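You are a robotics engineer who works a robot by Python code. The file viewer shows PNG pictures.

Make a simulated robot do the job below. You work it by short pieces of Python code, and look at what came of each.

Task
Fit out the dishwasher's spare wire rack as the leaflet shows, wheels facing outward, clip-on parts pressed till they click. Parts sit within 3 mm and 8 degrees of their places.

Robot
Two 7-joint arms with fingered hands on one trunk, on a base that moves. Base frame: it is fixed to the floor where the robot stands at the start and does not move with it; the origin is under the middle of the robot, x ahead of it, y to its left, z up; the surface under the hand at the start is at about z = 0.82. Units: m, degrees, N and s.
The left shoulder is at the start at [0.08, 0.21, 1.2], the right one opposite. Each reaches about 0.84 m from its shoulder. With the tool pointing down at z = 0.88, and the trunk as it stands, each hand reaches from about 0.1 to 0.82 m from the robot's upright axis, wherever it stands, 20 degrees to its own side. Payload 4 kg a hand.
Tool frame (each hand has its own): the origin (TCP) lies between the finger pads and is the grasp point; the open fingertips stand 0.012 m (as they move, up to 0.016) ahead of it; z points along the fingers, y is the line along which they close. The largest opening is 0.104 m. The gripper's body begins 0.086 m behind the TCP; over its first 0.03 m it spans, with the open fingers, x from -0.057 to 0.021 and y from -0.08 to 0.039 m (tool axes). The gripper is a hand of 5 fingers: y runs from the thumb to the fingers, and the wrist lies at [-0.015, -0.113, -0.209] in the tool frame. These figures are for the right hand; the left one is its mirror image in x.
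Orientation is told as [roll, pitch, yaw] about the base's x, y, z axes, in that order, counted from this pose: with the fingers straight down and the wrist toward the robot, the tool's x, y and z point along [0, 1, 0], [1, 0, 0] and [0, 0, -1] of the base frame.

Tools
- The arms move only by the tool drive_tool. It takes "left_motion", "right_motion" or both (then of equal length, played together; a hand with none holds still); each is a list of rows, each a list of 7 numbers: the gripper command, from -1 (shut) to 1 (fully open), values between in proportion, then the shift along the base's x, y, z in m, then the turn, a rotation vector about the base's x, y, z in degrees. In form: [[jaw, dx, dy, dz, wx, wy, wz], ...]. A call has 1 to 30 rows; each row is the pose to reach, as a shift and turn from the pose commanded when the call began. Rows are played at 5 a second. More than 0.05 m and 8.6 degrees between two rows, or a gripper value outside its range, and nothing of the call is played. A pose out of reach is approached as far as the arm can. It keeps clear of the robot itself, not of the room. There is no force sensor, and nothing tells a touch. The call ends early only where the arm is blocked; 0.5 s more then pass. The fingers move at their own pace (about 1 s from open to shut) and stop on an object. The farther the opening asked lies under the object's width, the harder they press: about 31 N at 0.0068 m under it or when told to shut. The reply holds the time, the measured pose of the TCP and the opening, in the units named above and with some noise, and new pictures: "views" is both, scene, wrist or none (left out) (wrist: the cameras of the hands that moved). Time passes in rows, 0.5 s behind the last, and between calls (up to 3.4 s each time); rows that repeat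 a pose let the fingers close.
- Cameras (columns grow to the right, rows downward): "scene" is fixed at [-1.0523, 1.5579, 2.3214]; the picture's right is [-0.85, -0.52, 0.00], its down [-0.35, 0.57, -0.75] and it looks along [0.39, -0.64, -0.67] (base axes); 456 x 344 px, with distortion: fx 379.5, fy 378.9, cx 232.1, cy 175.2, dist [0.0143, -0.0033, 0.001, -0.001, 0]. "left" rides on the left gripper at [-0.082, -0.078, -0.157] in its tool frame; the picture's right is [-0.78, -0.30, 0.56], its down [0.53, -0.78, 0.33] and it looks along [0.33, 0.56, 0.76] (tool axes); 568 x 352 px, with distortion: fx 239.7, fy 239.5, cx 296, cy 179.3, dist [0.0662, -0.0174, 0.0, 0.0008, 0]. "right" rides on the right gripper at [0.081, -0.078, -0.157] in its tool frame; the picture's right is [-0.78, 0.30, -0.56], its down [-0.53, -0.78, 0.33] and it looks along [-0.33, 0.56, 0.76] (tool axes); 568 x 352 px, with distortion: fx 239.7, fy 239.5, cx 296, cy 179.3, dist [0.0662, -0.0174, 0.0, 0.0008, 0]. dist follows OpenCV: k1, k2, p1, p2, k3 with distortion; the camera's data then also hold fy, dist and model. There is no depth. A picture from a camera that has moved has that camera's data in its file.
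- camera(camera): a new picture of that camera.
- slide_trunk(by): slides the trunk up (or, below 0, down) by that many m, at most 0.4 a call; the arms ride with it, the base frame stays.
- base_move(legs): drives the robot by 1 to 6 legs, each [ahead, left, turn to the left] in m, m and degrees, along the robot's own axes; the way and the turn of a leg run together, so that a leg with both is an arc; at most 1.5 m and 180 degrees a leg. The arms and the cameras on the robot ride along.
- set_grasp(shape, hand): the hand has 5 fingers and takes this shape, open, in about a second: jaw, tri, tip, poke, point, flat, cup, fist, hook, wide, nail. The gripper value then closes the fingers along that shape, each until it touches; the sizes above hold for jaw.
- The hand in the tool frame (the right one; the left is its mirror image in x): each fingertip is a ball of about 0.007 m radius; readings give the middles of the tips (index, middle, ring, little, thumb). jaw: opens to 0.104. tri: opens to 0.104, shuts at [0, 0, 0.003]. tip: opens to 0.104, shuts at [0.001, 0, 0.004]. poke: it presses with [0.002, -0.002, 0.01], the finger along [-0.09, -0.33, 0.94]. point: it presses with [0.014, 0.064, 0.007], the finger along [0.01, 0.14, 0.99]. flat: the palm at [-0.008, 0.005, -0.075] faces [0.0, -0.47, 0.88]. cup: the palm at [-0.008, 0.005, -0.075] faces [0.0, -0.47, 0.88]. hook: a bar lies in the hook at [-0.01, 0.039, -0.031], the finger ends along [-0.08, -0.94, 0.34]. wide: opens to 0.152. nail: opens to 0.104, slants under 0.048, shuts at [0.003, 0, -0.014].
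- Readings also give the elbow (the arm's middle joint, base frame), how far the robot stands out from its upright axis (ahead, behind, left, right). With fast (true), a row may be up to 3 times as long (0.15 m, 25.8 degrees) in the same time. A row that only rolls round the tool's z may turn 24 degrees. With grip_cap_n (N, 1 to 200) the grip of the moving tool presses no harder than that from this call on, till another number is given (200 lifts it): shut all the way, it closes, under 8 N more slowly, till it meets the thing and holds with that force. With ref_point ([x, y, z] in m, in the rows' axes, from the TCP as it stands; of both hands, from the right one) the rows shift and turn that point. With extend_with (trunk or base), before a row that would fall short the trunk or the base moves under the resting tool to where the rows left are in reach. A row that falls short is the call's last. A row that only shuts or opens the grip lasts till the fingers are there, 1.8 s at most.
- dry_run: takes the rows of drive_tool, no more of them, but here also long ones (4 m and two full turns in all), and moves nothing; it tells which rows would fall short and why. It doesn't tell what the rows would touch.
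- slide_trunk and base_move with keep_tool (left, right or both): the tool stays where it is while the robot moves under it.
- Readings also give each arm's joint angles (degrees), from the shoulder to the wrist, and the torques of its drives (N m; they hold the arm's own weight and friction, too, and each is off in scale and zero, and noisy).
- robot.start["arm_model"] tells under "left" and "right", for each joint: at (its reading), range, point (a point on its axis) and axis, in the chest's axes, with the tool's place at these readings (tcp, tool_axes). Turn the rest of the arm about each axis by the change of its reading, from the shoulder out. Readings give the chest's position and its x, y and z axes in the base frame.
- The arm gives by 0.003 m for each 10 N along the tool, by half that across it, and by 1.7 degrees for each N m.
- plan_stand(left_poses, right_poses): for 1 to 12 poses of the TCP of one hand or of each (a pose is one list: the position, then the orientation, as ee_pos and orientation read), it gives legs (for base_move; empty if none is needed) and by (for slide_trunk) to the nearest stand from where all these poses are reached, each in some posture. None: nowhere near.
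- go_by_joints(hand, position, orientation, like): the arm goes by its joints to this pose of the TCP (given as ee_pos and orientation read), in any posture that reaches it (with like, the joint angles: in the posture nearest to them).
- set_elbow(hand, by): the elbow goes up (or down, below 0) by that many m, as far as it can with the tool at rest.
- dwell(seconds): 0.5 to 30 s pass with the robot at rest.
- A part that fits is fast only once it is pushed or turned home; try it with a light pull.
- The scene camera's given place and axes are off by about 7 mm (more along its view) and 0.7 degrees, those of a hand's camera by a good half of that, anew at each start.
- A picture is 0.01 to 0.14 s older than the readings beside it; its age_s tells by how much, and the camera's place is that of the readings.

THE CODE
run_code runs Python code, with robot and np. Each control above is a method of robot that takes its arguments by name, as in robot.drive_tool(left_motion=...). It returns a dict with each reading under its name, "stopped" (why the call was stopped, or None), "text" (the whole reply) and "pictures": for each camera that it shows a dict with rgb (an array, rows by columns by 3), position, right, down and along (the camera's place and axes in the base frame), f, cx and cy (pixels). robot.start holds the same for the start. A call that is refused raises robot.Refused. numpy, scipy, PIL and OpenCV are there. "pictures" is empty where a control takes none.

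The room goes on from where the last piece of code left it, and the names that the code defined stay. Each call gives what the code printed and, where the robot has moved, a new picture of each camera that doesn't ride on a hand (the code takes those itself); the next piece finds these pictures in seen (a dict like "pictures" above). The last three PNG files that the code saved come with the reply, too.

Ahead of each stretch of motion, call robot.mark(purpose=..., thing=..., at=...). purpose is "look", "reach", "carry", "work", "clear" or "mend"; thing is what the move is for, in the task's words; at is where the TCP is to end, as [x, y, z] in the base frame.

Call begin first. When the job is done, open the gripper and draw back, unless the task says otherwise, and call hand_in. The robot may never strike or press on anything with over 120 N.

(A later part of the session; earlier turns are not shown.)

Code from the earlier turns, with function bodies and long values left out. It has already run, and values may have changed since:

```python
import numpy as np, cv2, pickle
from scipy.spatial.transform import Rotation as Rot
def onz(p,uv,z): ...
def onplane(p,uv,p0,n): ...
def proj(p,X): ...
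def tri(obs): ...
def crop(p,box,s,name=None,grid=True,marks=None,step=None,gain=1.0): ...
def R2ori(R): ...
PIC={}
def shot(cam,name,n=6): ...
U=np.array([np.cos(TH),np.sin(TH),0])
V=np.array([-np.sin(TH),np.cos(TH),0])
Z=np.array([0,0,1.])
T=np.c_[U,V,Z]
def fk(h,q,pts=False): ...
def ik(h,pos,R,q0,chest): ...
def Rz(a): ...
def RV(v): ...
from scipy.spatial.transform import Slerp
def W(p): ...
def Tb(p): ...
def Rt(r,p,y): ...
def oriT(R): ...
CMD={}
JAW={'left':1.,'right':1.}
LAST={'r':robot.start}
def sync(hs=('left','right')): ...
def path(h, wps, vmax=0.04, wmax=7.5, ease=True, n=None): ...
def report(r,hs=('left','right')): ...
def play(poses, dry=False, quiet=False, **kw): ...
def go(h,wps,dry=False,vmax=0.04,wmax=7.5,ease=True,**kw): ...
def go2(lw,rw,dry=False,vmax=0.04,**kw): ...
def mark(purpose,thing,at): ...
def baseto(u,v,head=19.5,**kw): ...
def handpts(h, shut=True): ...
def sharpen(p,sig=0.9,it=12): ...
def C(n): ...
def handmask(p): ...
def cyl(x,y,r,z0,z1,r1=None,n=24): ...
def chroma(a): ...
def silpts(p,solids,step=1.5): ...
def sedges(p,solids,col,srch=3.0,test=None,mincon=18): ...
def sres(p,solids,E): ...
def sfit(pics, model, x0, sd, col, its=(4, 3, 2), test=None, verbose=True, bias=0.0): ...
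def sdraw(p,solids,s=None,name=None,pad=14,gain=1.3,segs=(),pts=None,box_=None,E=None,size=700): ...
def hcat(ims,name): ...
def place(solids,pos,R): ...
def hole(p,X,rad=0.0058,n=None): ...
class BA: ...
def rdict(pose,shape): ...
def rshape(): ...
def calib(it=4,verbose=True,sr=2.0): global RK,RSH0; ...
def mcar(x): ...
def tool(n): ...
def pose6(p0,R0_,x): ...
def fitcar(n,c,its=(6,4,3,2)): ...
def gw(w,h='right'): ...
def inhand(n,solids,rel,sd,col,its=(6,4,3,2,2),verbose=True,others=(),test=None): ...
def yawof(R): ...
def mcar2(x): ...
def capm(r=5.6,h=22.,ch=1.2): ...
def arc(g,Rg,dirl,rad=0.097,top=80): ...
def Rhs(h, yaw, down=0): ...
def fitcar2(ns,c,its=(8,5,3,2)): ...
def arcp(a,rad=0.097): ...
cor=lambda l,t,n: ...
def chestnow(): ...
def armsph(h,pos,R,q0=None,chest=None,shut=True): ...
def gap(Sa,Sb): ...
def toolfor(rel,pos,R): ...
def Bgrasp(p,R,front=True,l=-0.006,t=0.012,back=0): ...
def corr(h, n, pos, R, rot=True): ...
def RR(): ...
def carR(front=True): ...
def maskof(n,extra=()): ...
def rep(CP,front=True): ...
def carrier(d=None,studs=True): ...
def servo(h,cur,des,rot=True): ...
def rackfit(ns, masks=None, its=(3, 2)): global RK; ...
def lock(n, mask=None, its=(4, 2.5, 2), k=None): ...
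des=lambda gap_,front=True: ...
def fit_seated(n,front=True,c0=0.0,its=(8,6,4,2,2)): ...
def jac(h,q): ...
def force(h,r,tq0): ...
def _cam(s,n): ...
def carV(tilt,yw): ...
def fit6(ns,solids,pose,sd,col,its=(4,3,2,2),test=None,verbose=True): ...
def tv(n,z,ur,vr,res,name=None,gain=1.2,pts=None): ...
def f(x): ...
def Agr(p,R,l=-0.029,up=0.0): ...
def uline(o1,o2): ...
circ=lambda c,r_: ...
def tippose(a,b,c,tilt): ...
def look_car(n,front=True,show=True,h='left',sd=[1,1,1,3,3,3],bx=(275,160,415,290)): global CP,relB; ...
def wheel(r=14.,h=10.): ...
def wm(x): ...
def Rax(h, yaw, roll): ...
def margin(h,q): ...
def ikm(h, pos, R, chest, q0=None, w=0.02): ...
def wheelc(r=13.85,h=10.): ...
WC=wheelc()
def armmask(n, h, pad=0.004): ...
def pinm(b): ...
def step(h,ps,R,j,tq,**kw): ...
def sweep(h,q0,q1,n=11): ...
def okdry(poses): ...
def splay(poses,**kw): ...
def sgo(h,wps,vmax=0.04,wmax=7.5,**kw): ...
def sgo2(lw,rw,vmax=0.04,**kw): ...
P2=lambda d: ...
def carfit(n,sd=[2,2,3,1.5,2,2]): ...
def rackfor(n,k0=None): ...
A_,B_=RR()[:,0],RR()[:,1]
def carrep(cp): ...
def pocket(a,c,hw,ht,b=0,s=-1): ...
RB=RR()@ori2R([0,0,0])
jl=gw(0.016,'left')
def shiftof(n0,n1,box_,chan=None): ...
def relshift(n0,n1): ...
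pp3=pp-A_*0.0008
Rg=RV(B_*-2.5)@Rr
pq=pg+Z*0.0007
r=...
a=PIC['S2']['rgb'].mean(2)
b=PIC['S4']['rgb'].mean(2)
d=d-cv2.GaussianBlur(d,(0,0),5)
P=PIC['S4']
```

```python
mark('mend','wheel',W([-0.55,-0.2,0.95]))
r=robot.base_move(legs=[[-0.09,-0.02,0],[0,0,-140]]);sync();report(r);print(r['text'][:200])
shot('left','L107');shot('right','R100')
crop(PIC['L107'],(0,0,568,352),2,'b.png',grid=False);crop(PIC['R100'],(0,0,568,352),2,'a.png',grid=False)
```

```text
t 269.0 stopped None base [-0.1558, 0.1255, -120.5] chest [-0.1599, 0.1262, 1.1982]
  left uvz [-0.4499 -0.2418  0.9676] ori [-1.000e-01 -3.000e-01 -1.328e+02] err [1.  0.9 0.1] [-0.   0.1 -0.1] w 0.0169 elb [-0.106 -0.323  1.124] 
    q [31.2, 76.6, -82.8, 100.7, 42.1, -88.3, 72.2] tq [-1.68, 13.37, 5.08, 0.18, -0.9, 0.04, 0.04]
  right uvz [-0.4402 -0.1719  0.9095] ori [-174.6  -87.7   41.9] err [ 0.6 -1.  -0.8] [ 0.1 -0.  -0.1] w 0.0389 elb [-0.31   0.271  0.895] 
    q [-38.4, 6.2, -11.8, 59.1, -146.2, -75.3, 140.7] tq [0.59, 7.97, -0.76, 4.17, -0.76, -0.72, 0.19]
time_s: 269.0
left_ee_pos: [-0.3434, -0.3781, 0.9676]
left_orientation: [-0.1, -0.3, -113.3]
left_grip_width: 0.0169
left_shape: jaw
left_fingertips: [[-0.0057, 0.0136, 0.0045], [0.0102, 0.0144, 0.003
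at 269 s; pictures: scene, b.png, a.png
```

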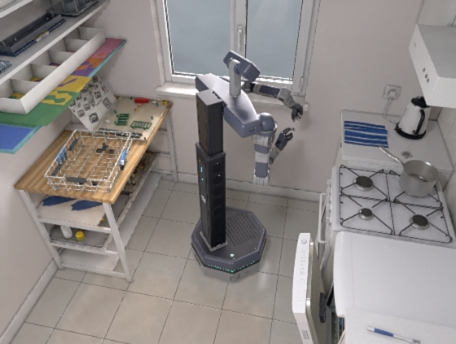

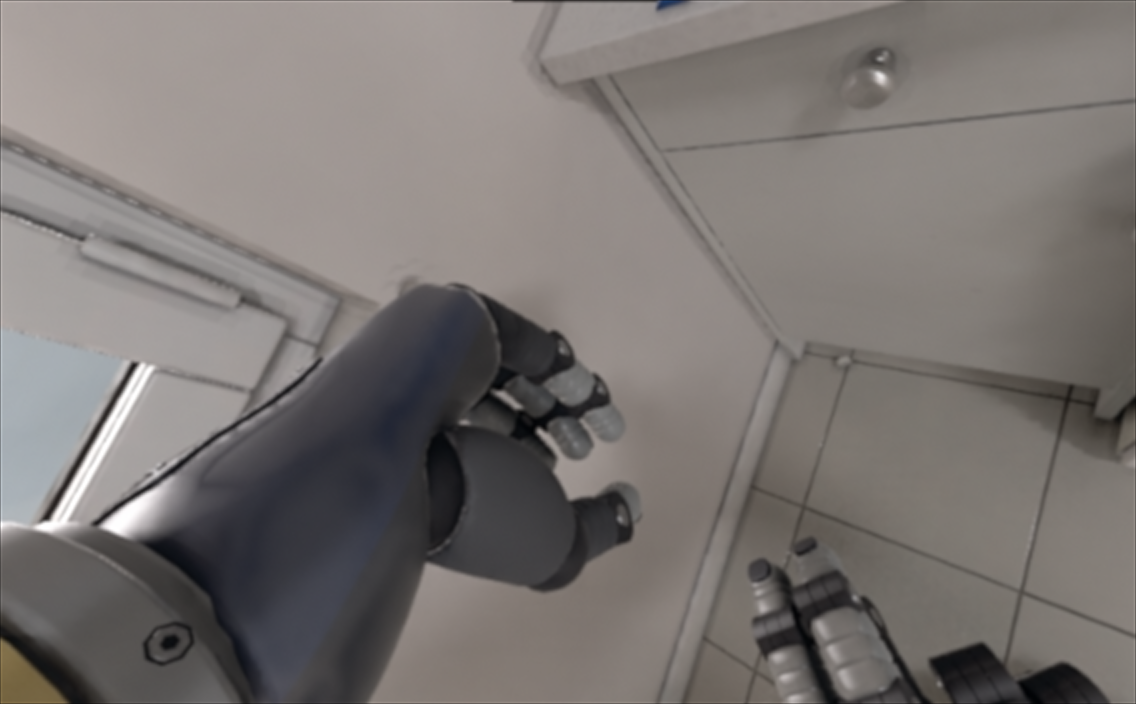

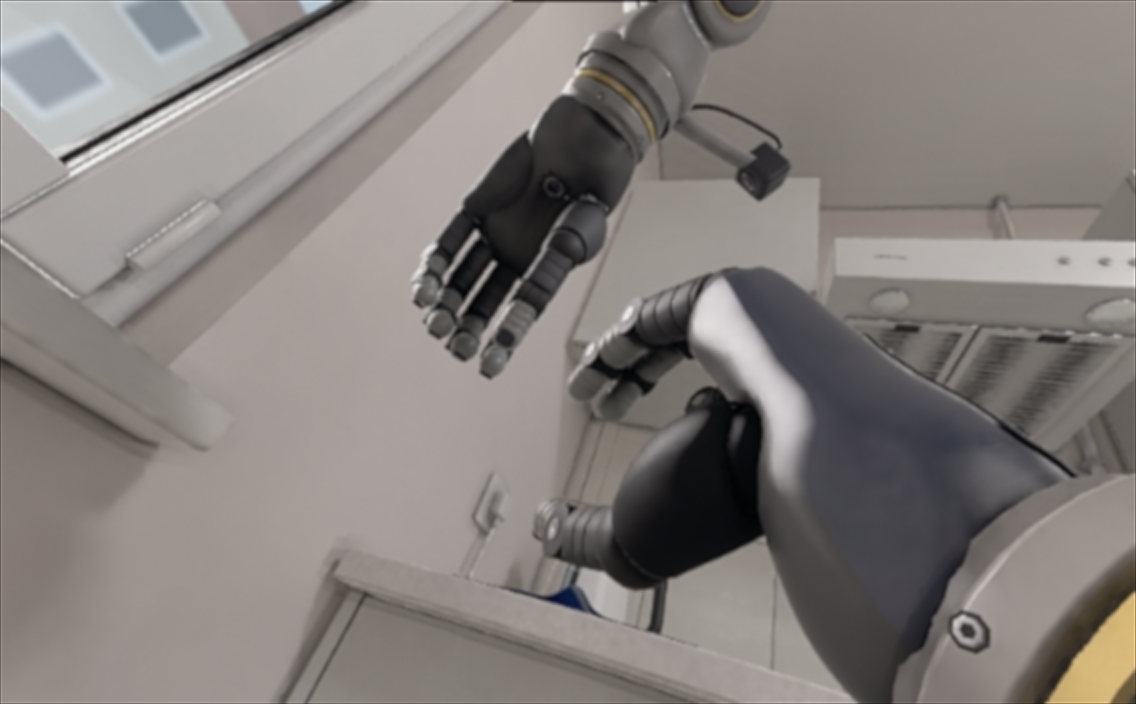

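```python
shot('left','L108',30)
crop(sharpen(PIC['L108']),(380,150,470,215),12,'a.png',gain=1.4)
p=C('L108')
for nm,uv,z in[('wheel',(422,180),0.01),('plinth foot',(470,185),0),('plinth foot',(536,200),0),('skirt foot',(398,180),0),('skirt foot',(345,345),0),('door bottom',(403,171),0.10),('door bottom',(548,194),0.10),('counter corner',(278,42),0.82),('tile',(402,253),0),('tile',(511,296),0)]:
    print(nm,Tb(onz(p,uv,z)).round(3))
print(Tb(p['position']))
```

```text
wheel [-0.81  -0.398  0.01 ]
plinth foot [-0.83  -0.235  0.   ]
plinth foot [-0.818 -0.053  0.   ]
skirt foot [-0.791 -0.496  0.   ]
skirt foot [-0.045 -0.489  0.   ]
door bottom [-0.805 -0.457  0.1  ]
door bottom [-0.812 -0.039  0.1  ]
counter corner [-0.823 -0.599  0.82 ]
tile [-0.484 -0.386  0.   ]
tile [-0.485 -0.053  0.   ]
[-0.46149339 -0.13456622  1.1262145 ]
at 269 s; pictures: a.png
```

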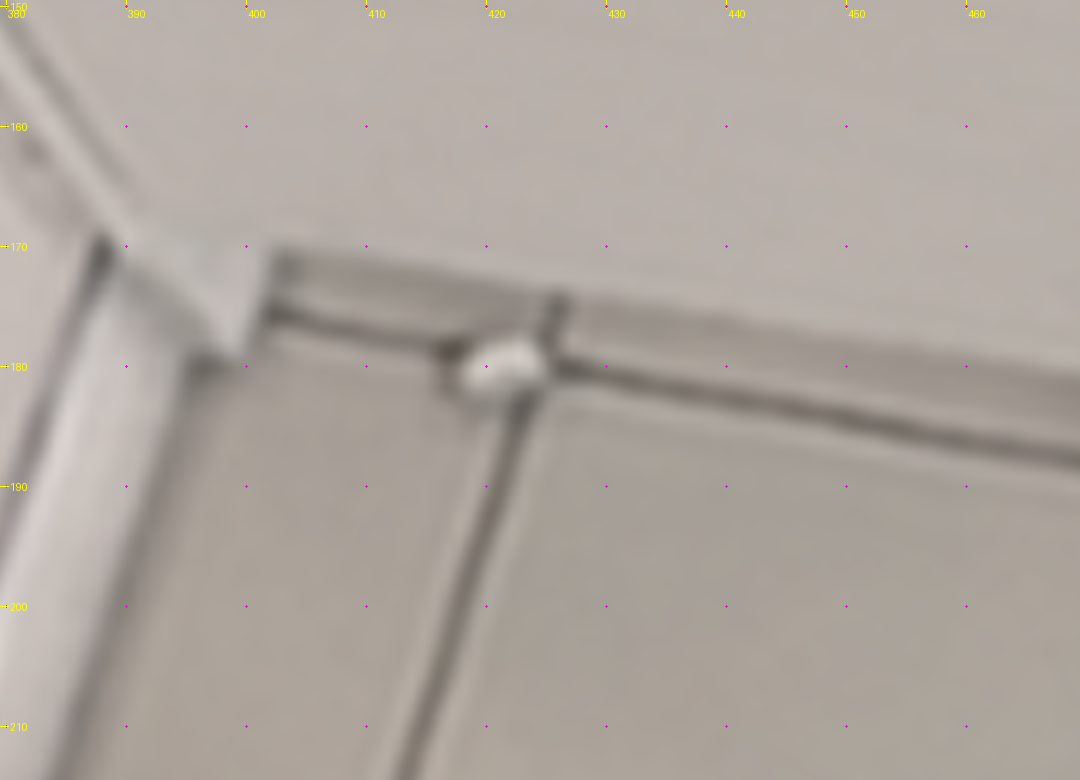

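```python
def brel(a,l,z,b=None):
    if b is None:
        x,y,hd=LAST['r']['robot x, y, heading'];return np.array([x,y,0])+Rz(hd)@np.array([a,l,z])
    return W([b[0],b[1],0])+T@Rz(b[2])@np.array([a,l,z])
BF=(-0.28,-0.07,-170)
chF=(W([BF[0],BF[1],0.65]),T@Rz(BF[2]))
for nm,pos,o in[('hover',(-0.68,-0.35,0.16),(0,-25,-165)),('face grasp',(-0.81,-0.398,0.02),(0,-25,-155))]:
    for q0 in([-10,20,10,80,0,-60,0],[10,30,-20,60,10,-60,20]):
        q,e,P_=ik('left',W(pos),Rt(*o),q0,chF);print(nm,q.round(),round(e,2),'sh',Tb(P_[1]).round(2),'elb',Tb(P_[3]).round(2),'wr',Tb(P_[5]).round(2))
hd=LAST['r']['robot x, y, heading'][2]-19.5
lt=(brel(0.44,0.19,0.72),Rt(0,-25,hd+5));rt=(brel(0.45,-0.14,0.80),Rt(0,-20,hd+10))
lw=[(brel(0.52,0.19,0.88),Rt(0,-12,hd+6),gw(0.03,'left')),(lt[0],lt[1],gw(0.03,'left'))];rw=[(brel(0.49,-0.08,0.85),Rt(0,-55,hd+8),gw(0.04)),(rt[0],rt[1],gw(0.04))]
go2(lw,rw,dry=True)
q=ql=None;n=max(len(path('right',rw)),len(path('left',lw)))
for (pp_,RR_,_),(pl,Rl,_) in zip(path('right',rw,n=n),path('left',lw,n=n)):
    q,e,P_,S=armsph('right',pp_,RR_,q);ql,el,Pl,Sl=armsph('left',pl,Rl,ql)
    print(round(e,1),q.round(),gap(S,Sl)[0],round(el,1),ql.round(),Tb(Pl[3]).round(2))
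```

```text
hover [  7. -20.  -6.  92. -18. -11.  17.] 0.01 sh [-0.32 -0.29  0.65] elb [-0.21 -0.26  0.37] wr [-0.49 -0.32  0.3 ]
hover [ 14. -20.  -9.  92.  -9. -10.   6.] 0.0 sh [-0.32 -0.29  0.65] elb [-0.21 -0.24  0.37] wr [-0.49 -0.32  0.3 ]
face grasp [-13.  23.  32.  22.  12.  21. -22.] 0.01 sh [-0.32 -0.29  0.65] elb [-0.42 -0.27  0.37] wr [-0.63 -0.33  0.16]
face grasp [ 14.  24. -50.  22. -95. -29. 141.] 0.07 sh [-0.32 -0.29  0.65] elb [-0.42 -0.35  0.37] wr [-0.63 -0.33  0.16]
every row is in reach
left fingertips at the last pose, as now bent (base frame): [[-0.227, -0.36, 0.723], [-0.212, -0.368, 0.724], [-0.196, -0.374, 0.727], [-0.183, -0.378, 0.739], [-0.21, -0.338, 0.711]]
right fingertips at the last pose, as now bent (base frame): [[-0.505, -0.22, 0.805], [-0.521, -0.214, 0.805], [-0.518, -0.16, 0.849], [-0.527, -0.152, 0.855], [-0.494, -0.168, 0.787]]
0.0 [ -37.    3.  -11.   63. -146.  -70.  141.] 0.067 0.0 [ 34.  75. -85. 102.  39. -85.  72.] [-0.09 -0.32  1.12]
0.0 [ -35.   -2.   -9.   71. -144.  -61.  140.] 0.096 0.0 [ 40.  72. -90. 105.  33. -81.  72.] [-0.06 -0.32  1.11]
0.0 [ -33.   -7.   -6.   79. -141.  -51.  139.] 0.104 0.0 [ 46.  69. -95. 107.  27. -76.  73.] [-0.03 -0.32  1.09]
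0.0 [ -31.  -11.   -4.   86. -137.  -40.  136.] 0.119 0.0 [  52.   67. -101.  108.   20.  -70.   74.] [-0.   -0.31  1.08]
0.0 [ -27.  -14.   -2.   91. -132.  -29.  132.] 0.143 0.0 [  58.   64. -107.  109.   12.  -65.   76.] [ 0.02 -0.3   1.07]
0.0 [ -20.  -16.   -4.   96. -122.  -18.  122.] 0.126 0.0 [  62.   60. -113.  109.    2.  -62.   80.] [ 0.04 -0.29  1.05]
0.0 [-18. -18.  -2. 101. -86. -12.  87.] 0.11 0.0 [  65.   55. -120.  107.   -9.  -60.   84.] [ 0.05 -0.28  1.04]
0.0 [-40. -19.  15. 105. -49. -19.  56.] 0.105 0.0 [  69.   52. -127.  105.  -19.  -58.   90.] [ 0.06 -0.26  1.02]
0.0 [-51. -21.  26. 107. -28. -27.  41.] 0.113 0.0 [  73.   49. -133.  102.  -30.  -56.   97.] [ 0.07 -0.25  1.01]
0.0 [-58. -21.  35. 109. -13. -34.  29.] 0.133 0.0 [  75.   46. -140.   97.  -40.  -55.  105.] [ 0.08 -0.24  1.  ]
0.0 [-61. -21.  39. 110.  -7. -38.  25.] 0.146 0.0 [  76.   45. -142.   94.  -45.  -55.  109.] [ 0.08 -0.23  1.  ]
at 269 s; pictures: scene
```

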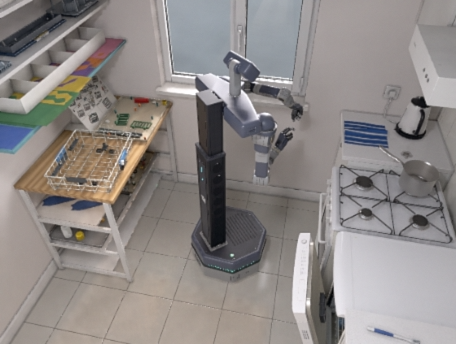

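```python
ch=chestnow()
def sweep(h,q0,q1,n=6):
    for t in np.linspace(0,1,n):
        q=q0+(q1-q0)*t;tcp,R,P=fk(h,q,True);tcp=ch[1]@tcp+ch[0];R=ch[1]@R;P=P@ch[1].T+ch[0]
        s=handpts(h,False);S=(tcp+s[:,:3]@R.T)@T
        print(round(t,1),Tb(tcp).round(3),oriT(R),'elb',Tb(P[3]).round(2),'wr',Tb(P[5]).round(2),'minz',(S[:,2]-s[:,3]).min().round(3),'minv',(S[:,1]-s[:,3]).min().round(3),'minu',(S[:,0]-s[:,3]).min().round(3))
qL,e,_=ik('left',*lt,[0,-15,0,92,0,-20,0],ch);print(qL.round(),e);sweep('left',np.array(LAST['r']['left_joint angles']),qL)
qR,e,_=ik('right',*rt,[0,-15,0,100,0,-30,0],ch);print(qR.round(),e);sweep('right',np.array(LAST['r']['right_joint angles']),qR)
```

```text
[ 19. -21. -15.  94. -12. -12.   7.] 0.006271099860009577
0.0 [-0.449 -0.239  0.971] [   0.    -0.5 -132.8] elb [-0.11 -0.32  1.13] wr [-0.36 -0.16  1.18] minz 0.959 minv -0.327 minu -0.509
0.2 [-0.516 -0.196  0.976] [ -18.    -7.3 -142.4] elb [-0.1  -0.27  1.03] wr [-0.36 -0.17  1.15] minz 0.956 minv -0.285 minu -0.578
0.4 [-0.543 -0.205  0.969] [ -28.9  -17.1 -140.4] elb [-0.09 -0.2   0.95] wr [-0.35 -0.19  1.1 ] minz 0.94 minv -0.295 minu -0.602
0.6 [-0.522 -0.244  0.918] [ -30.4  -24.1 -133. ] elb [-0.05 -0.11  0.91] wr [-0.32 -0.2   1.03] minz 0.882 minv -0.333 minu -0.575
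0.8 [-0.447 -0.271  0.823] [ -20.3  -27.2 -129.3] elb [-0.01 -0.02  0.9 ] wr [-0.26 -0.18  0.94] minz 0.784 minv -0.354 minu -0.497
1.0 [-0.32  -0.258  0.72 ] [  -0.  -25. -135.] elb [0.04 0.07 0.93] wr [-0.17 -0.13  0.86] minz 0.683 minv -0.339 minu -0.374
[ -5. -15.  -3. 110.   3. -38.  -4.] 0.0008361069055101173
0.0 [-0.438 -0.169  0.913] [-175.3  -87.6   42.7] elb [-0.31  0.27  0.9 ] wr [-0.31 -0.01  0.79] minz 0.736 minv -0.185 minu -0.481
0.2 [-0.56  -0.093  0.849] [ -17.8  -68.  -142.9] elb [-0.3   0.29  0.9 ] wr [-0.35  0.01  0.82] minz 0.765 minv -0.133 minu -0.606
0.4 [-0.598 -0.02   0.775] [ -22.1  -40.9 -150.5] elb [-0.29  0.31  0.9 ] wr [-0.38  0.03  0.85] minz 0.725 minv -0.099 minu -0.66
0.6 [-0.581  0.013  0.731] [ -18.2  -19.4 -148.7] elb [-0.28  0.33  0.9 ] wr [-0.41  0.06  0.89] minz 0.7 minv -0.063 minu -0.658
0.8 [-0.552  0.008  0.739] [  -8.3  -11.7 -139.6] elb [-0.26  0.34  0.91] wr [-0.43  0.1   0.92] minz 0.715 minv -0.049 minu -0.635
1.0 [-0.54  -0.012  0.8  ] [  -0.  -20. -130.] elb [-0.24  0.35  0.91] wr [-0.44  0.13  0.96] minz 0.768 minv -0.07 minu -0.62
at 269 s; pictures: none, as the robot has not moved
```

```python
def gj(h,pos,R,like):
    r=robot.go_by_joints(hand=h,position=[float(x) for x in pos],orientation=[float(x) for x in R2ori(R)],like=[float(x) for x in like]);sync((h,));report(r,[h]);return r
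mark('mend','wheel',W([-0.68,-0.35,0.16]))
rt=(brel(0.43,-0.13,0.76),Rt(0,-20,hd+10));qR,e,_=ik('right',*rt,qR,ch);print(qR.round())
r=gj('right',*rt,qR)
r=gj('left',*lt,qL)
print(r['stands out'])
shot('left','L109');shot('right','R101')
crop(PIC['L109'],(0,0,568,352),2,'b.png',grid=False);crop(PIC['R101'],(0,0,568,352),2,'a.png',grid=False)
```

```text
[ -3. -19.  -6. 105.  -1. -28.  -1.]
t 272.8 stopped None base [-0.1558, 0.1255, -120.4] chest [-0.1599, 0.1267, 1.1982]
  right uvz [-0.5184 -0.0066  0.7592] ori [   0.4  -19.9 -130.1] err [-0.7 -0.2 -0.5] [ 0.  -0.1  0.1] w 0.0389 elb [-0.219  0.369  0.922] 
    q [-4.3, -20.1, -5.1, 105.6, -0.3, -28.7, -1.4] tq [0.63, 2.92, -1.67, 4.83, -0.19, 0.7, 0.23]
t 277.4 stopped None base [-0.1558, 0.1255, -120.4] chest [-0.1598, 0.127, 1.1961]
  left uvz [-0.3198 -0.2589  0.7204] ori [-1.000e-01 -2.510e+01 -1.347e+02] err [ 0.2 -0.6  1.1] [-0.2  0.   0. ] w 0.0169 elb [0.036 0.074 0.926] 
    q [20.2, -22.2, -15.8, 95.4, -10.7, -12.0, 5.1] tq [-1.76, 3.35, -0.35, 6.35, -0.07, 0.92, 0.07]
[0.482, 0.27, 0.293, 0.279]
at 277 s; pictures: scene, b.png, a.png
```

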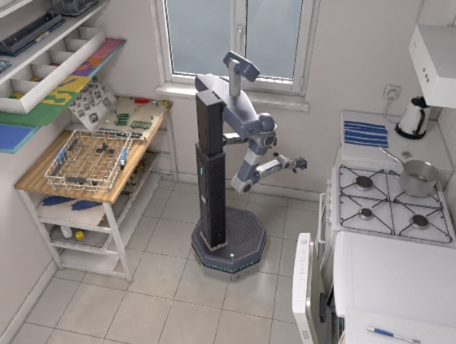

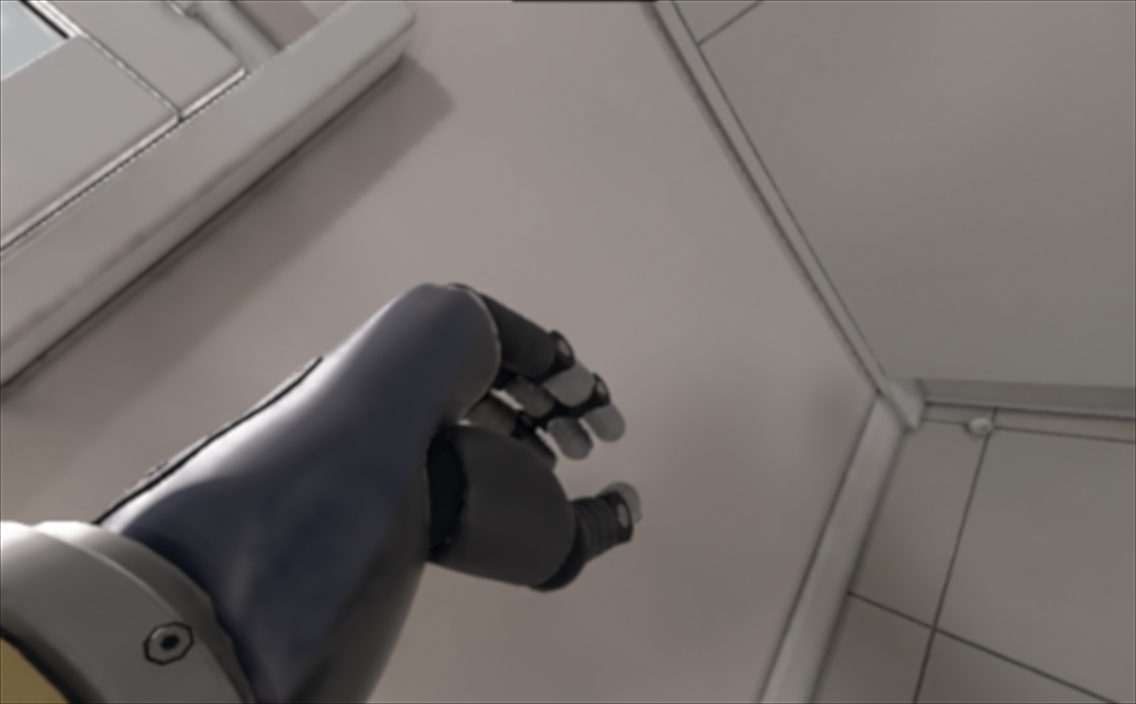

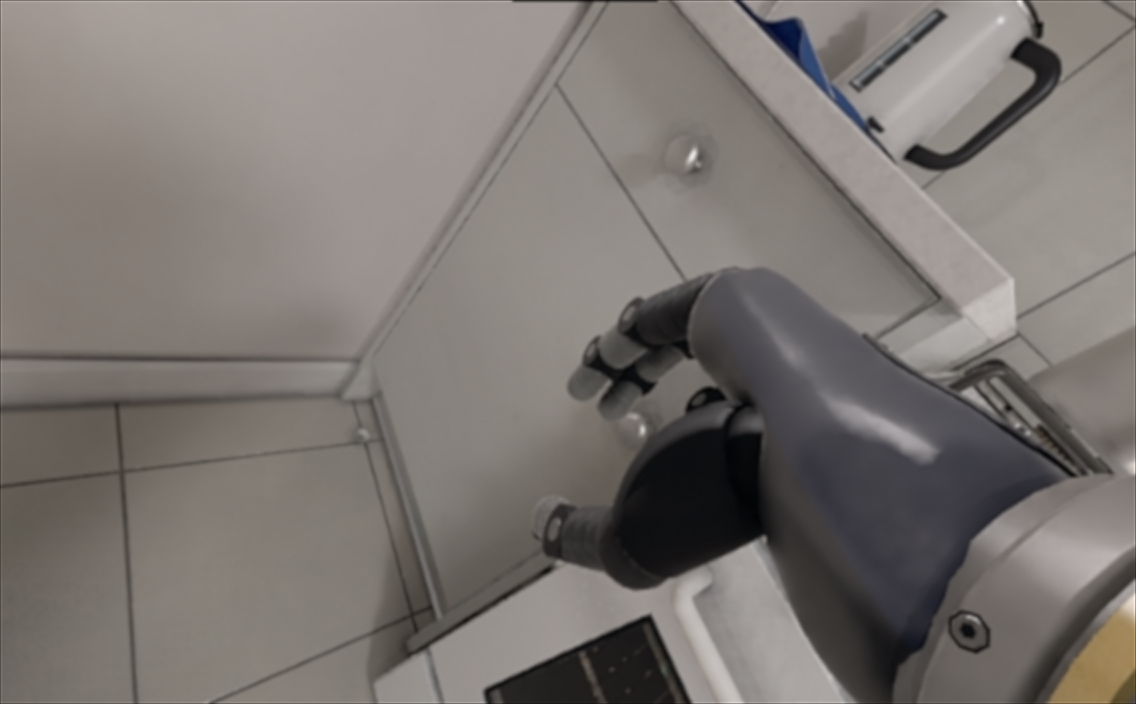

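```python
L9,R1_,L8=C('L109'),C('R101'),C('L108')
for nm,obs in[('wheel',[(L9,(490,212.5)),(R1_,(182,217.5)),(L8,(421.5,180.3))]),('door corner low',[(L9,(461,189.5)),(L8,(402.5,170.5))]),('drawer line end',[(L9,(350,22)),(R1_,(278,42.5)),(L8,(332,75))]),('knob',[(R1_,(343,77)),(L8,(435,42))]),('side panel foot',[(L9,(457,214)),(R1_,(171,198)),(L8,(399,179.5))])]:
    X,e=tri(obs);print(nm,Tb(X).round(3),e)
for nm,p,uv,z in[('plinth',L9,(520,205),0),('plinth',R1_,(200,255),0),('right panel foot',R1_,(204,326),0),('stove foot',R1_,(187,342),0),('skirt',R1_,(59,202),0)]: print(nm,Tb(onz(p,uv,z)).round(3))
print('door knob',Tb(onplane(R1_,(318,215),W([-0.745,0,0]),U)).round(3))
hcat([crop(sharpen(PIC['L109']),(470,195,510,230),18,gain=1.6),crop(sharpen(PIC['R101']),(162,200,202,235),18,gain=1.6)],'a.png')
```

```text
wheel [-0.809 -0.397  0.016] [[-0.1, -0.3], [-0.9, -0.0], [0.4, -0.4]]
door corner low [-0.792 -0.439  0.15 ] [[-2.0, 0.2], [1.4, -0.1]]
drawer line end [-0.791 -0.48   0.734] [[0.1, -0.5], [-0.1, 0.5], [-0.5, 0.2]]
knob [-0.769 -0.252  0.809] [[-0.6, -0.3], [0.8, -0.7]]
side panel foot [-0.791 -0.488  0.011] [[-1.0, -0.7], [-0.3, 0.7], [0.2, 0.1]]
plinth [-0.857 -0.338  0.   ]
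plinth [-0.848 -0.239  0.   ]
right panel foot [-0.798 -0.007  0.   ]
stove foot [-0.739  0.012  0.   ]
skirt [-0.485 -0.5    0.   ]
door knob [-0.745 -0.061  0.633]
at 277 s; pictures: a.png
```

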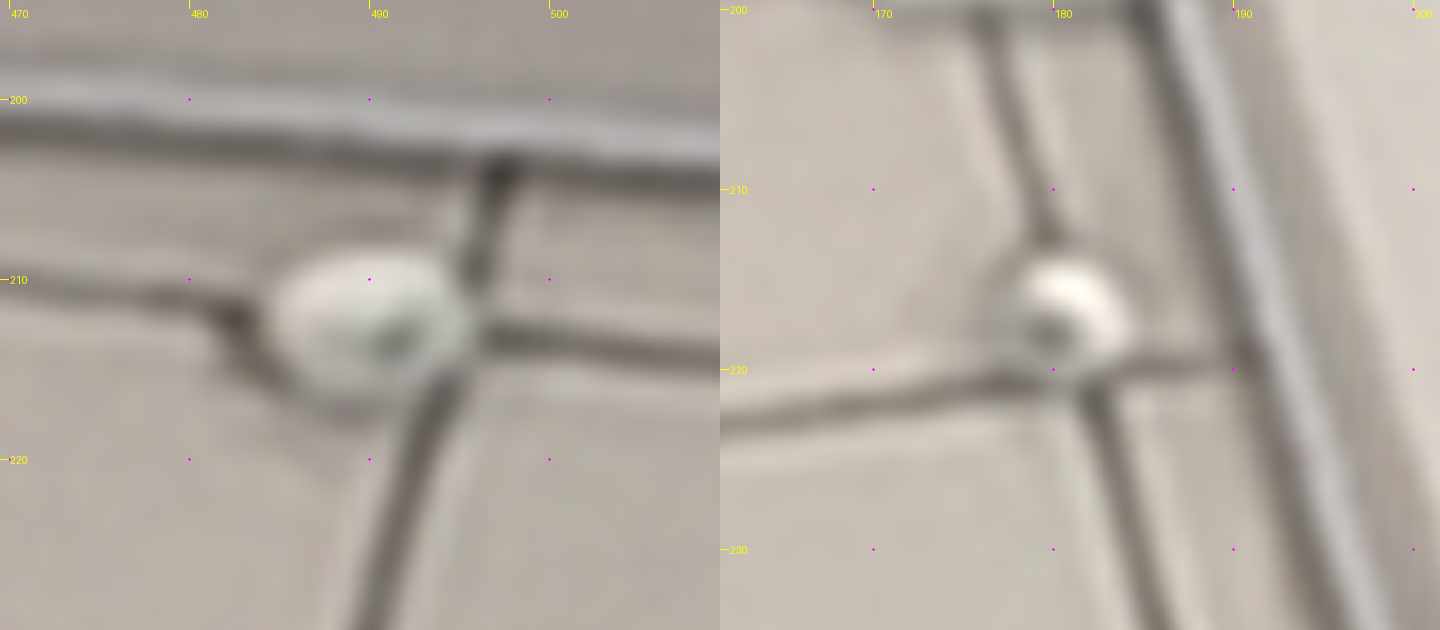

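```python
P=PIC['S4']
print(Tb(onz(P,(286,207),0)),Tb(onz(P,(282,238),0)))
for z in(0.15,0.2,0.25,0.3): print(z,Tb(onz(P,(216.5,239),z)).round(3))
r=robot.slide_trunk(by=-0.25);r=robot.slide_trunk(by=-0.21);sync();report(r);print(r['trunk travel left (down, up)'])
r=baseto(-0.20,-0.04,-165+19.5)
shot('left','L110');shot('right','R102')
crop(PIC['L110'],(0,0,568,352),2,'b.png',grid=False);crop(PIC['R102'],(0,0,568,352),2,'a.png',grid=False)
```

```text
[-0.46118629 -0.42390272  0.        ] [-0.46459607 -0.08779039  0.        ]
0.15 [-0.003  0.142  0.15 ]
0.2 [-0.014  0.181  0.2  ]
0.25 [-0.025  0.219  0.25 ]
0.3 [-0.036  0.258  0.3  ]
t 284.1 stopped None base [-0.1558, 0.1255, -120.4] chest [-0.1595, 0.1271, 0.7363]
  left uvz [-0.3192 -0.2573  0.2628] ori [  -0.2  -25.1 -134.7] err [0.7 1.2 3.5] [-0.1  0.1 -0. ] w 0.0169 elb [0.038 0.072 0.465] 
    q [19.6, -22.0, -15.5, 95.4, -11.7, -12.2, 6.4] tq [-1.52, 3.26, -0.12, 5.74, -0.11, 1.12, 0.03]
  right uvz [-0.5181 -0.0062  0.3008] ori [   0.3  -19.9 -130.2] err [-1.2 -0.7  0.4] [-0.   0.  -0.1] w 0.0389 elb [-0.219  0.369  0.462] 
    q [-3.4, -19.9, -5.8, 105.6, -0.3, -29.0, -1.8] tq [0.88, 2.18, -1.37, 4.65, -0.08, 0.8, 0.18]
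[-0.111, 0.729]
t 286.0 stopped None base [-0.1775, -0.0989, -145.4] chest [-0.1777, -0.1003, 0.7368]
  left uvz [-0.5761 -0.3348  0.2599] ori [   0.  -25. -160.] err [-0.8 -0.1  2.2] [-0.2  0.  -0.1] w 0.0169 elb [-0.112 -0.191  0.463] 
    q [19.6, -22.0, -15.6, 95.2, -11.7, -12.1, 6.4] tq [-2.07, 3.27, -0.07, 5.79, -0.08, 1.04, 0.05]
  right uvz [-0.6475 -0.0224  0.2995] ori [   0.3  -19.9 -155.2] err [ 0.5 -0.8  0.2] [-0.1  0.   0. ] w 0.0389 elb [-0.216  0.188  0.465] 
    q [-3.4, -19.9, -5.8, 105.5, -0.3, -28.9, -1.8] tq [0.87, 3.2, -1.06, 4.73, -0.09, 0.7, 0.18]
at 286 s; pictures: scene, b.png, a.png
```

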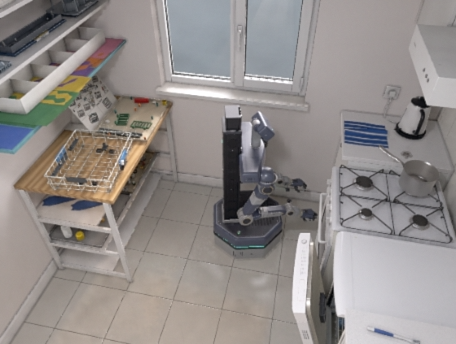

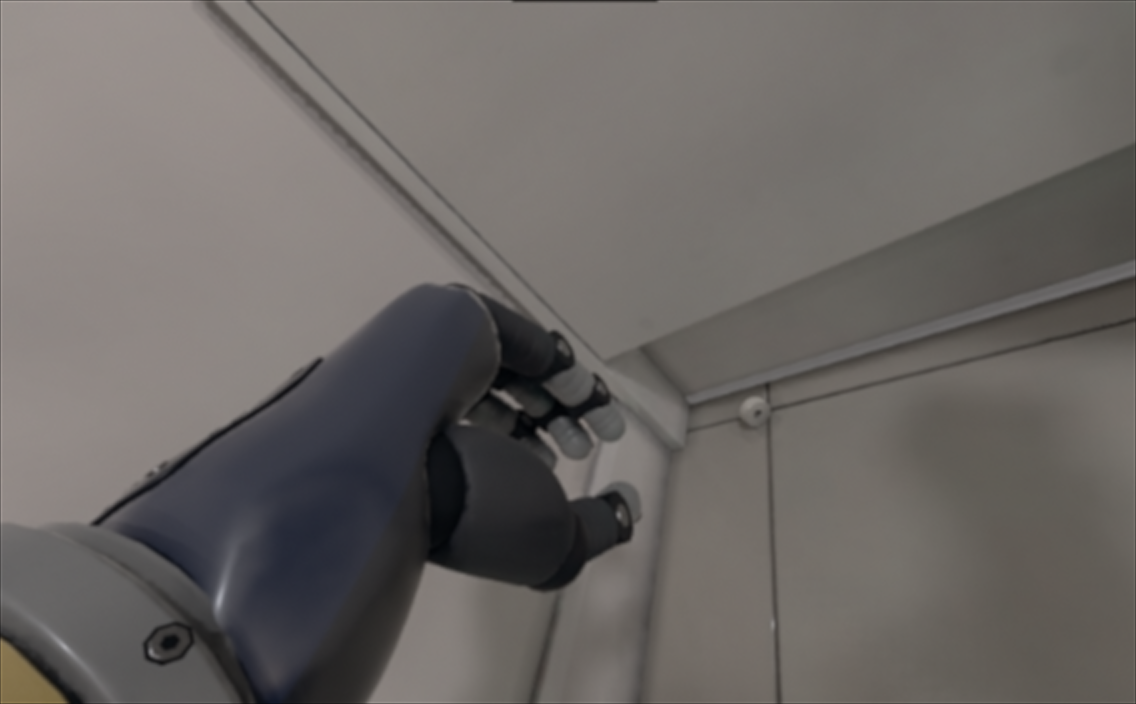

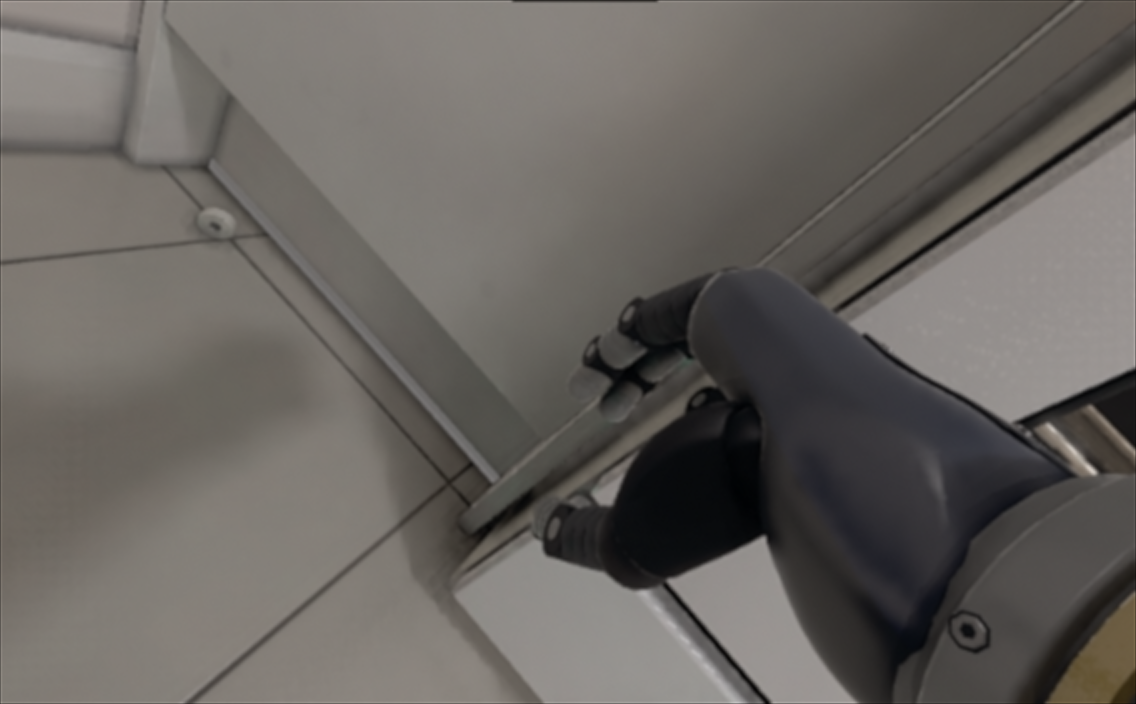

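```python
def Rwh(az): 
    z=T@Rz(az)@np.array([1,0,0.]);return np.c_[np.cross(Z,z),Z,z]
def wm(x): return place(WC,W(np.array(x[:3])*1e-3),Rwh(x[3]))
La,Ra=C('L110'),C('R102')
X,e=tri([(La,(377,205.5)),(Ra,(107.5,111))]);print(Tb(X),e)
x=sfit([La,Ra],wm,list(Tb(X)*1e3)+[45],[3,3,3,25],'any',its=(3,2,2))
hl,e=tri([(La,(378.7,207)),(Ra,(107.3,113))]);print('hole',Tb(hl),e)
hcat([sdraw(sharpen(p),wm(x),gain=1.7,pad=10) for p in(La,Ra)],'a.png')
for nm,obs in[('door corner',[(La,(303,180.5)),(Ra,(82.5,10))]),('plinth end',[(La,(345,201)),(Ra,(104,83))]),('panel foot',[(La,(342,222)),(Ra,(68,81))])]:
    X,e=tri(obs);print(nm,Tb(X).round(3),e)
print(Tb(onplane(Ra,(268,217),W([-0.791,0,0]),U)),Tb(onz(Ra,(227,297),0.0)),Tb(onz(Ra,(30,76),0.0)),Tb(onplane(Ra,(30,22),W([0,-0.506,0]),V)))
print(LAST['r']['robot x, y, heading'])
```

```text
[-0.80550216 -0.39707454  0.0109207 ] [[-0.2, -0.3], [-0.3, 0.3]]
n [28, 36] med 0.22 x [-807.   -397.14   10.72   50.99] sd [0.84 0.76 1.02 3.55]
hole [-0.80527733 -0.39606849  0.00614815] [[-0.3, -0.5], [-0.4, 0.4]]
door corner [-0.794 -0.483  0.147] [[-0.6, -0.6], [-0.4, 1.0]]
plinth end [-0.857 -0.486 -0.004] [[-0.1, -0.1], [-0.1, 0.1]]
panel foot [-0.792 -0.484  0.001] [[-0.2, -0.3], [-0.3, 0.3]]
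[-0.791      -0.03449177  0.15471416] [-0.74776755  0.02378969  0.        ] [-0.74538741 -0.49553025  0.        ] [-0.74581172 -0.506       0.09568868]
[-0.1775, -0.0989, -145.4]
at 286 s; pictures: a.png
```

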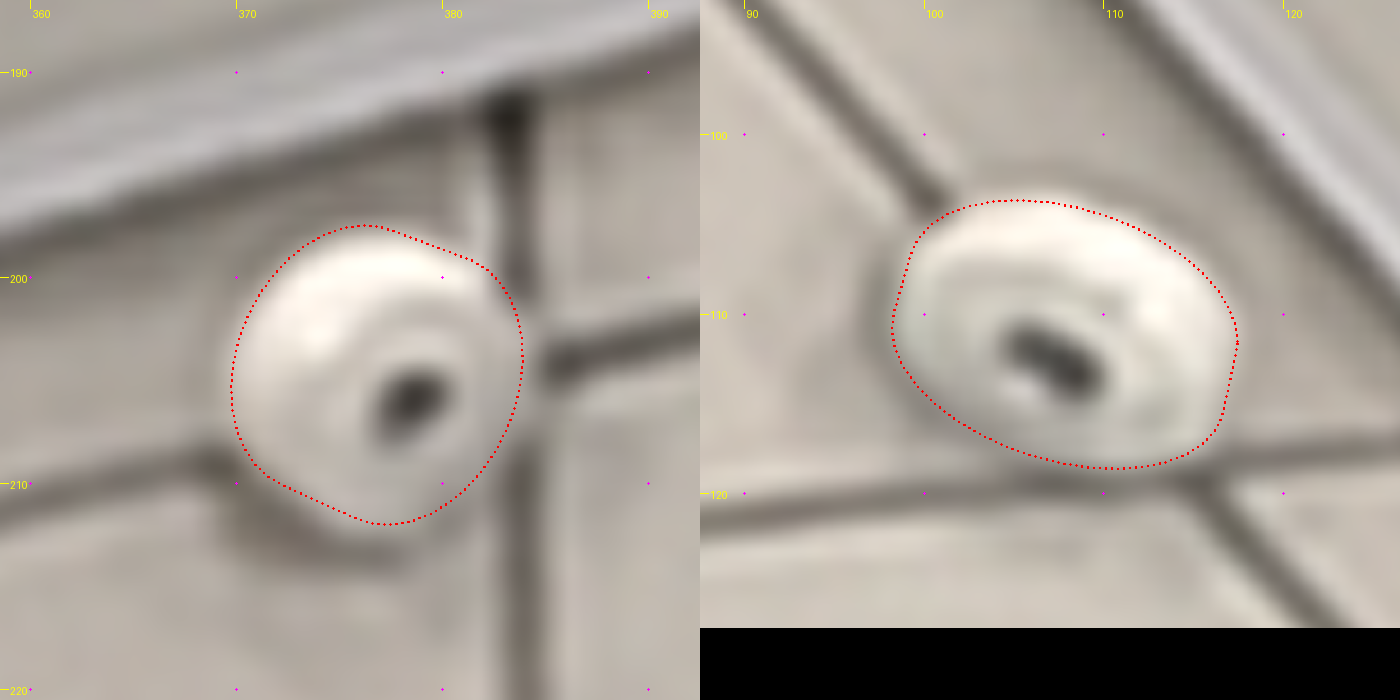

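```python
WF=W([-0.807,-0.397,0.014]);AZ=51.
def Rfloor(th,az=AZ):
    ax=T@Rz(az)@np.array([1,0,0.]);y=np.cross(Z,ax)   # fingers toward the cupboard
    z=-Z*np.cos(np.radians(th))-ax*np.sin(np.radians(th));return np.c_[np.cross(y,z),y,z]
def tippts(h,w=0.04):
    s=[(0.081,-0.078,-0.157,0.022),(-0.015,-0.113,-0.209,0.052),(-0.015,-0.071,-0.153,0.042),(-0.015,-0.03,-0.11,0.04),(-0.015,0.0,-0.085,0.04)]
    s+=[(0.008,0.04,-0.07,0.014),(0.006,0.045+w*0.15,-0.035,0.011),(0.002,0.008+w/2,0.004,0.008)]
    for x in(-0.011,-0.028,-0.045): s+=[(x,0.035,-0.07,0.013),(x,0.025,-0.03,0.012)]
    s+=[(0.005,-0.04,-0.07,0.02),(0,-0.032-w*0.25,-0.03,0.012),(0,-0.008-w/2,0.003,0.008)]
    s=np.array(s)
    if h=='left': s[:,0]*=-1
    return s
def cornergap(pos,R,h='left'):
    s=tippts(h);S=(pos+s[:,:3]@R.T)@T;r=s[:,3]
    door=np.hypot(np.maximum(S[:,0]+0.791,0),np.maximum(0.148-S[:,2],0))-r
    return dict(door=door.min().round(3),plinth=(S[:,0]+0.855-r).min().round(3),wall=(S[:,1]+0.486-r).min().round(3),floor=(S[:,2]-r).min().round(3))
for th in(25,30,35,40,45):
    R=Rfloor(th);print(th,oriT(R),{k:float(v) for k,v in cornergap(WF-R[:,2]*0.003,R).items()})
R=Rfloor(38);pg=WF-R[:,2]*0.003
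for b in[(-0.28,-0.06,-165),(-0.32,-0.06,-170),(-0.32,-0.08,-180),(-0.36,-0.08,-180)]:
    for z in(0.64,0.70):
        c_=(W([b[0],b[1],z]),T@Rz(b[2]))
        for q0 in([19,15,-15,40,-11,-12,6],[19,20,-15,40,60,40,-20]):
            q,e,P_=ikm('left',pg,R,c_,q0);print(b,z,q.round(),round(e,1),'elb',Tb(P_[3]).round(2),'wr',Tb(P_[5]).round(2))
```

```text
25 [ 25.   0. 141.] {'door': -0.002, 'plinth': -0.0, 'wall': 0.025, 'floor': 0.004}
30 [ 30.   0. 141.] {'door': 0.005, 'plinth': 0.002, 'wall': 0.038, 'floor': 0.004}
35 [ 35.   0. 141.] {'door': 0.012, 'plinth': 0.005, 'wall': 0.051, 'floor': 0.004}
40 [ 40.  -0. 141.] {'door': 0.018, 'plinth': 0.008, 'wall': 0.063, 'floor': 0.004}
45 [ 45.   0. 141.] {'door': 0.023, 'plinth': 0.011, 'wall': 0.063, 'floor': 0.004}
(-0.28, -0.06, -165) 0.64 [ 17.  28. -49.  27. -47.   4.  19.] 0.0 elb [-0.4  -0.36  0.37] wr [-0.64 -0.38  0.19]
(-0.28, -0.06, -165) 0.64 [ 17.  28. -49.  27. -47.   4.  19.] 0.0 elb [-0.4  -0.36  0.37] wr [-0.64 -0.38  0.19]
(-0.28, -0.06, -165) 0.7 [ -1.  34.  18.   2. -59.  16. -22.] 22.8 elb [-0.45 -0.31  0.44] wr [-0.64 -0.37  0.21]
(-0.28, -0.06, -165) 0.7 [ -1.  34.  18.   2. -58.  16. -22.] 22.8 elb [-0.45 -0.31  0.44] wr [-0.64 -0.37  0.21]
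(-0.32, -0.06, -170) 0.64 [  40.   15.  -50.   44. -106.    8.   62.] 0.0 elb [-0.39 -0.34  0.35] wr [-0.64 -0.38  0.19]
(-0.32, -0.06, -170) 0.64 [  40.   15.  -50.   44. -106.    8.   62.] 0.0 elb [-0.39 -0.34  0.35] wr [-0.64 -0.38  0.19]
(-0.32, -0.06, -170) 0.7 [ 13.  25. -21.  12. -28.  18. -21.] 0.1 elb [-0.46 -0.33  0.42] wr [-0.64 -0.38  0.19]
(-0.32, -0.06, -170) 0.7 [ 13.  25. -22.  12. -27.  18. -21.] 0.1 elb [-0.46 -0.33  0.42] wr [-0.64 -0.38  0.19]
(-0.32, -0.08, -180) 0.64 [  36.    4.  -19.   52. -114.   15.   53.] 0.0 elb [-0.4  -0.3   0.34] wr [-0.64 -0.38  0.19]
(-0.32, -0.08, -180) 0.64 [  54.    5.  -40.   52.   67.  -14. -125.] 0.0 elb [-0.39 -0.31  0.34] wr [-0.64 -0.38  0.19]
(-0.32, -0.08, -180) 0.7 [ 30.  14. -21.  27. -45.  15. -10.] 0.0 elb [-0.44 -0.32  0.4 ] wr [-0.64 -0.38  0.19]
(-0.32, -0.08, -180) 0.7 [ 33.  14. -26.  27. -40.  15. -13.] 0.0 elb [-0.44 -0.33  0.41] wr [-0.64 -0.38  0.19]
(-0.36, -0.08, -180) 0.64 [  -9.   -3.   29.   59. -111.   17.   48.] 0.0 elb [-0.4  -0.29  0.34] wr [-0.64 -0.38  0.19]
(-0.36, -0.08, -180) 0.64 [  -2.   -3.   22.   59. -111.   18.   47.] 0.0 elb [-0.4  -0.28  0.34] wr [-0.64 -0.38  0.19]
(-0.36, -0.08, -180) 0.7 [ 33.   6. -13.  36. -65.  18.   0.] 0.0 elb [-0.44 -0.3   0.4 ] wr [-0.64 -0.38  0.19]
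(-0.36, -0.08, -180) 0.7 [ 33.   6. -13.  36. -65.  18.   0.] 0.0 elb [-0.44 -0.3   0.4 ] wr [-0.64 -0.38  0.19]
at 286 s; pictures: none, as the robot has not moved
```

```python
mark('mend','wheel',WF)
r=robot.set_grasp(shape='tip',hand='left');JAW['left']=1.;report(r,['left']);print(r['left_fingertips'])
r=baseto(-0.305,-0.06,-170+19.5,keep_tool='right')
print(r['stands out'])
r=robot.slide_trunk(by=-0.10);sync();report(r)
Rg_=Rfloor(42);pgr=WF-Rg_[:,2]*0.003;pre=pgr-Rg_[:,2]*0.05
Rm=Slerp([0,1],Rot.from_matrix([CMD['left'][1],Rg_]))(0.75).as_matrix()
lw=[(W([-0.735,-0.335,0.10]),Rm,gw(0.044,'left')),(pre,Rg_,gw(0.044,'left'))]
ql=None;q,e,P_,S=armsph('right',*CMD['right'])
for pl,Rl,_ in path('left',lw):
    ql,el,Pl,Sl=armsph('left',pl,Rl,ql);print(Tb(pl).round(3),ql.round(),round(el,1),Tb(Pl[3]).round(2),gap(S,Sl)[0],{k:float(v) for k,v in cornergap(pl,Rl).items()})
d=go('left',lw+[(pgr,Rg_,gw(0.044,'left'))],dry=True)
```

```text
t 286.9 stopped None base [-0.1775, -0.0991, -145.4] chest [-0.1776, -0.1005, 0.7368]
  left uvz [-0.5761 -0.3351  0.26  ] ori [   0.  -25. -160.] err [-0.8 -0.4  2.3] [-0.2  0.  -0.1] w 0.0976 elb [-0.112 -0.191  0.463] 
    q [19.7, -22.0, -15.6, 95.2, -11.7, -12.1, 6.4] tq [-1.81, 2.85, 0.05, 6.09, -0.08, 0.98, 0.02]
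[[-0.0009, 0.0581, 0.0021], [0.0089, -0.0043, -0.0448], [0.024, -0.0072, -0.0528], [0.0373, -0.0091, -0.0587], [-0.0001, -0.0593, 0.0022]]
t 289.9 stopped None base [-0.2694, -0.1569, -150.5] chest [-0.2674, -0.1579, 0.7362]
  left uvz [-0.7065 -0.3255  0.2605] ori [-1.00e-01 -2.50e+01 -1.65e+02] err [-0.5 -0.4  1.4] [-0.1  0.1 -0.1] w 0.0922 elb [-0.232 -0.221  0.465] 
    q [19.7, -21.9, -15.6, 95.2, -11.7, -12.1, 6.4] tq [-1.87, 2.77, 0.19, 5.99, -0.11, 1.01, 0.06]
  right uvz [-0.6477 -0.0227  0.2999] ori [   0.   -19.7 -155.2] err [ 1.1  0.5 -0.8] [ 0.1 -0.1 -0.1] w 0.0389 elb [-0.222  0.185  0.514] 
    q [-3.8, -38.9, -11.3, 113.7, -6.1, -18.7, -1.3] tq [1.02, -0.61, -2.0, 4.58, -0.22, 0.79, 0.2]
[0.506, 0.27, 0.293, 0.283]
t 294.2 stopped None base [-0.2692, -0.1568, -150.5] chest [-0.2676, -0.1573, 0.636]
  left uvz [-0.7058 -0.3267  0.1607] ori [-1.00e-01 -2.50e+01 -1.65e+02] err [0.  0.  2.1] [-0.  0. -0.] w 0.0922 elb [-0.235 -0.22   0.364] 
    q [19.6, -21.9, -15.5, 95.2, -11.6, -12.1, 6.3] tq [-1.6, 3.62, -0.05, 5.78, -0.15, 1.11, 0.1]
  right uvz [-0.6479 -0.0237  0.2009] ori [ 1.000e-01 -1.970e+01 -1.552e+02] err [ 0.9 -1.   0.5] [ 0.1 -0.1  0.1] w 0.0389 elb [-0.22   0.186  0.415] 
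    q [-3.8, -38.9, -11.3, 113.7, -6.1, -18.7, -1.3] tq [0.73, -0.38, -1.77, 4.54, -0.07, 0.8, 0.19]
[-0.708 -0.327  0.154] [ 16. -20. -13.  93. -11. -12.   4.] 0.0 [-0.23 -0.23  0.36] 0.147 {'door': 0.039, 'plinth': 0.103, 'wall': 0.102, 'floor': 0.132}
[-0.712 -0.329  0.146] [ 10. -18.  -9.  91. -10. -12.  -1.] 0.0 [-0.24 -0.24  0.36] 0.151 {'door': 0.034, 'plinth': 0.098, 'wall': 0.105, 'floor': 0.124}
[-0.717 -0.33   0.137] [  4. -16.  -5.  89.  -9. -12.  -7.] 0.0 [-0.24 -0.25  0.35] 0.154 {'door': 0.029, 'plinth': 0.093, 'wall': 0.108, 'floor': 0.116}
[-0.721 -0.331  0.128] [ -2. -15.  -0.  87.  -7. -12. -14.] 0.0 [-0.25 -0.27  0.35] 0.159 {'door': 0.025, 'plinth': 0.089, 'wall': 0.112, 'floor': 0.108}
[-0.725 -0.332  0.12 ] [ -8. -13.   4.  85.  -5. -13. -21.] 0.0 [-0.26 -0.27  0.35] 0.166 {'door': 0.021, 'plinth': 0.085, 'wall': 0.117, 'floor': 0.101}
[-0.73  -0.333  0.111] [-14. -12.   9.  83.  -2. -13. -29.] 0.0 [-0.26 -0.28  0.35] 0.173 {'door': 0.019, 'plinth': 0.083, 'wall': 0.122, 'floor': 0.093}
[-0.734 -0.335  0.102] [-20. -11.  14.  80.   1. -13. -38.] 0.0 [-0.27 -0.29  0.35] 0.181 {'door': 0.018, 'plinth': 0.08, 'wall': 0.126, 'floor': 0.087}
[-0.752 -0.346  0.084] [-27.  -6.  23.  73.  14. -13. -60.] 0.0 [-0.29 -0.29  0.34] 0.19 {'door': 0.005, 'plinth': 0.065, 'wall': 0.115, 'floor': 0.071}
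[-0.774 -0.362  0.064] [-23.   1.  26.  64.  34. -14. -93.] 0.0 [-0.33 -0.27  0.34] 0.185 {'door': -0.013, 'plinth': 0.042, 'wall': 0.098, 'floor': 0.052}
[-0.785 -0.369  0.053] [ -19.    4.   25.   59.   42.  -14. -107.] 0.0 [-0.35 -0.27  0.34] 0.182 {'door': -0.001, 'plinth': 0.03, 'wall': 0.089, 'floor': 0.041}
every row is in reach
left fingertips at the last pose, as now bent (base frame): [[-0.683, -0.623, 0.016], [-0.616, -0.62, 0.059], [-0.615, -0.627, 0.075], [-0.615, -0.631, 0.087], [-0.572, -0.663, 0.016]]
at 298 s; pictures: scene
```

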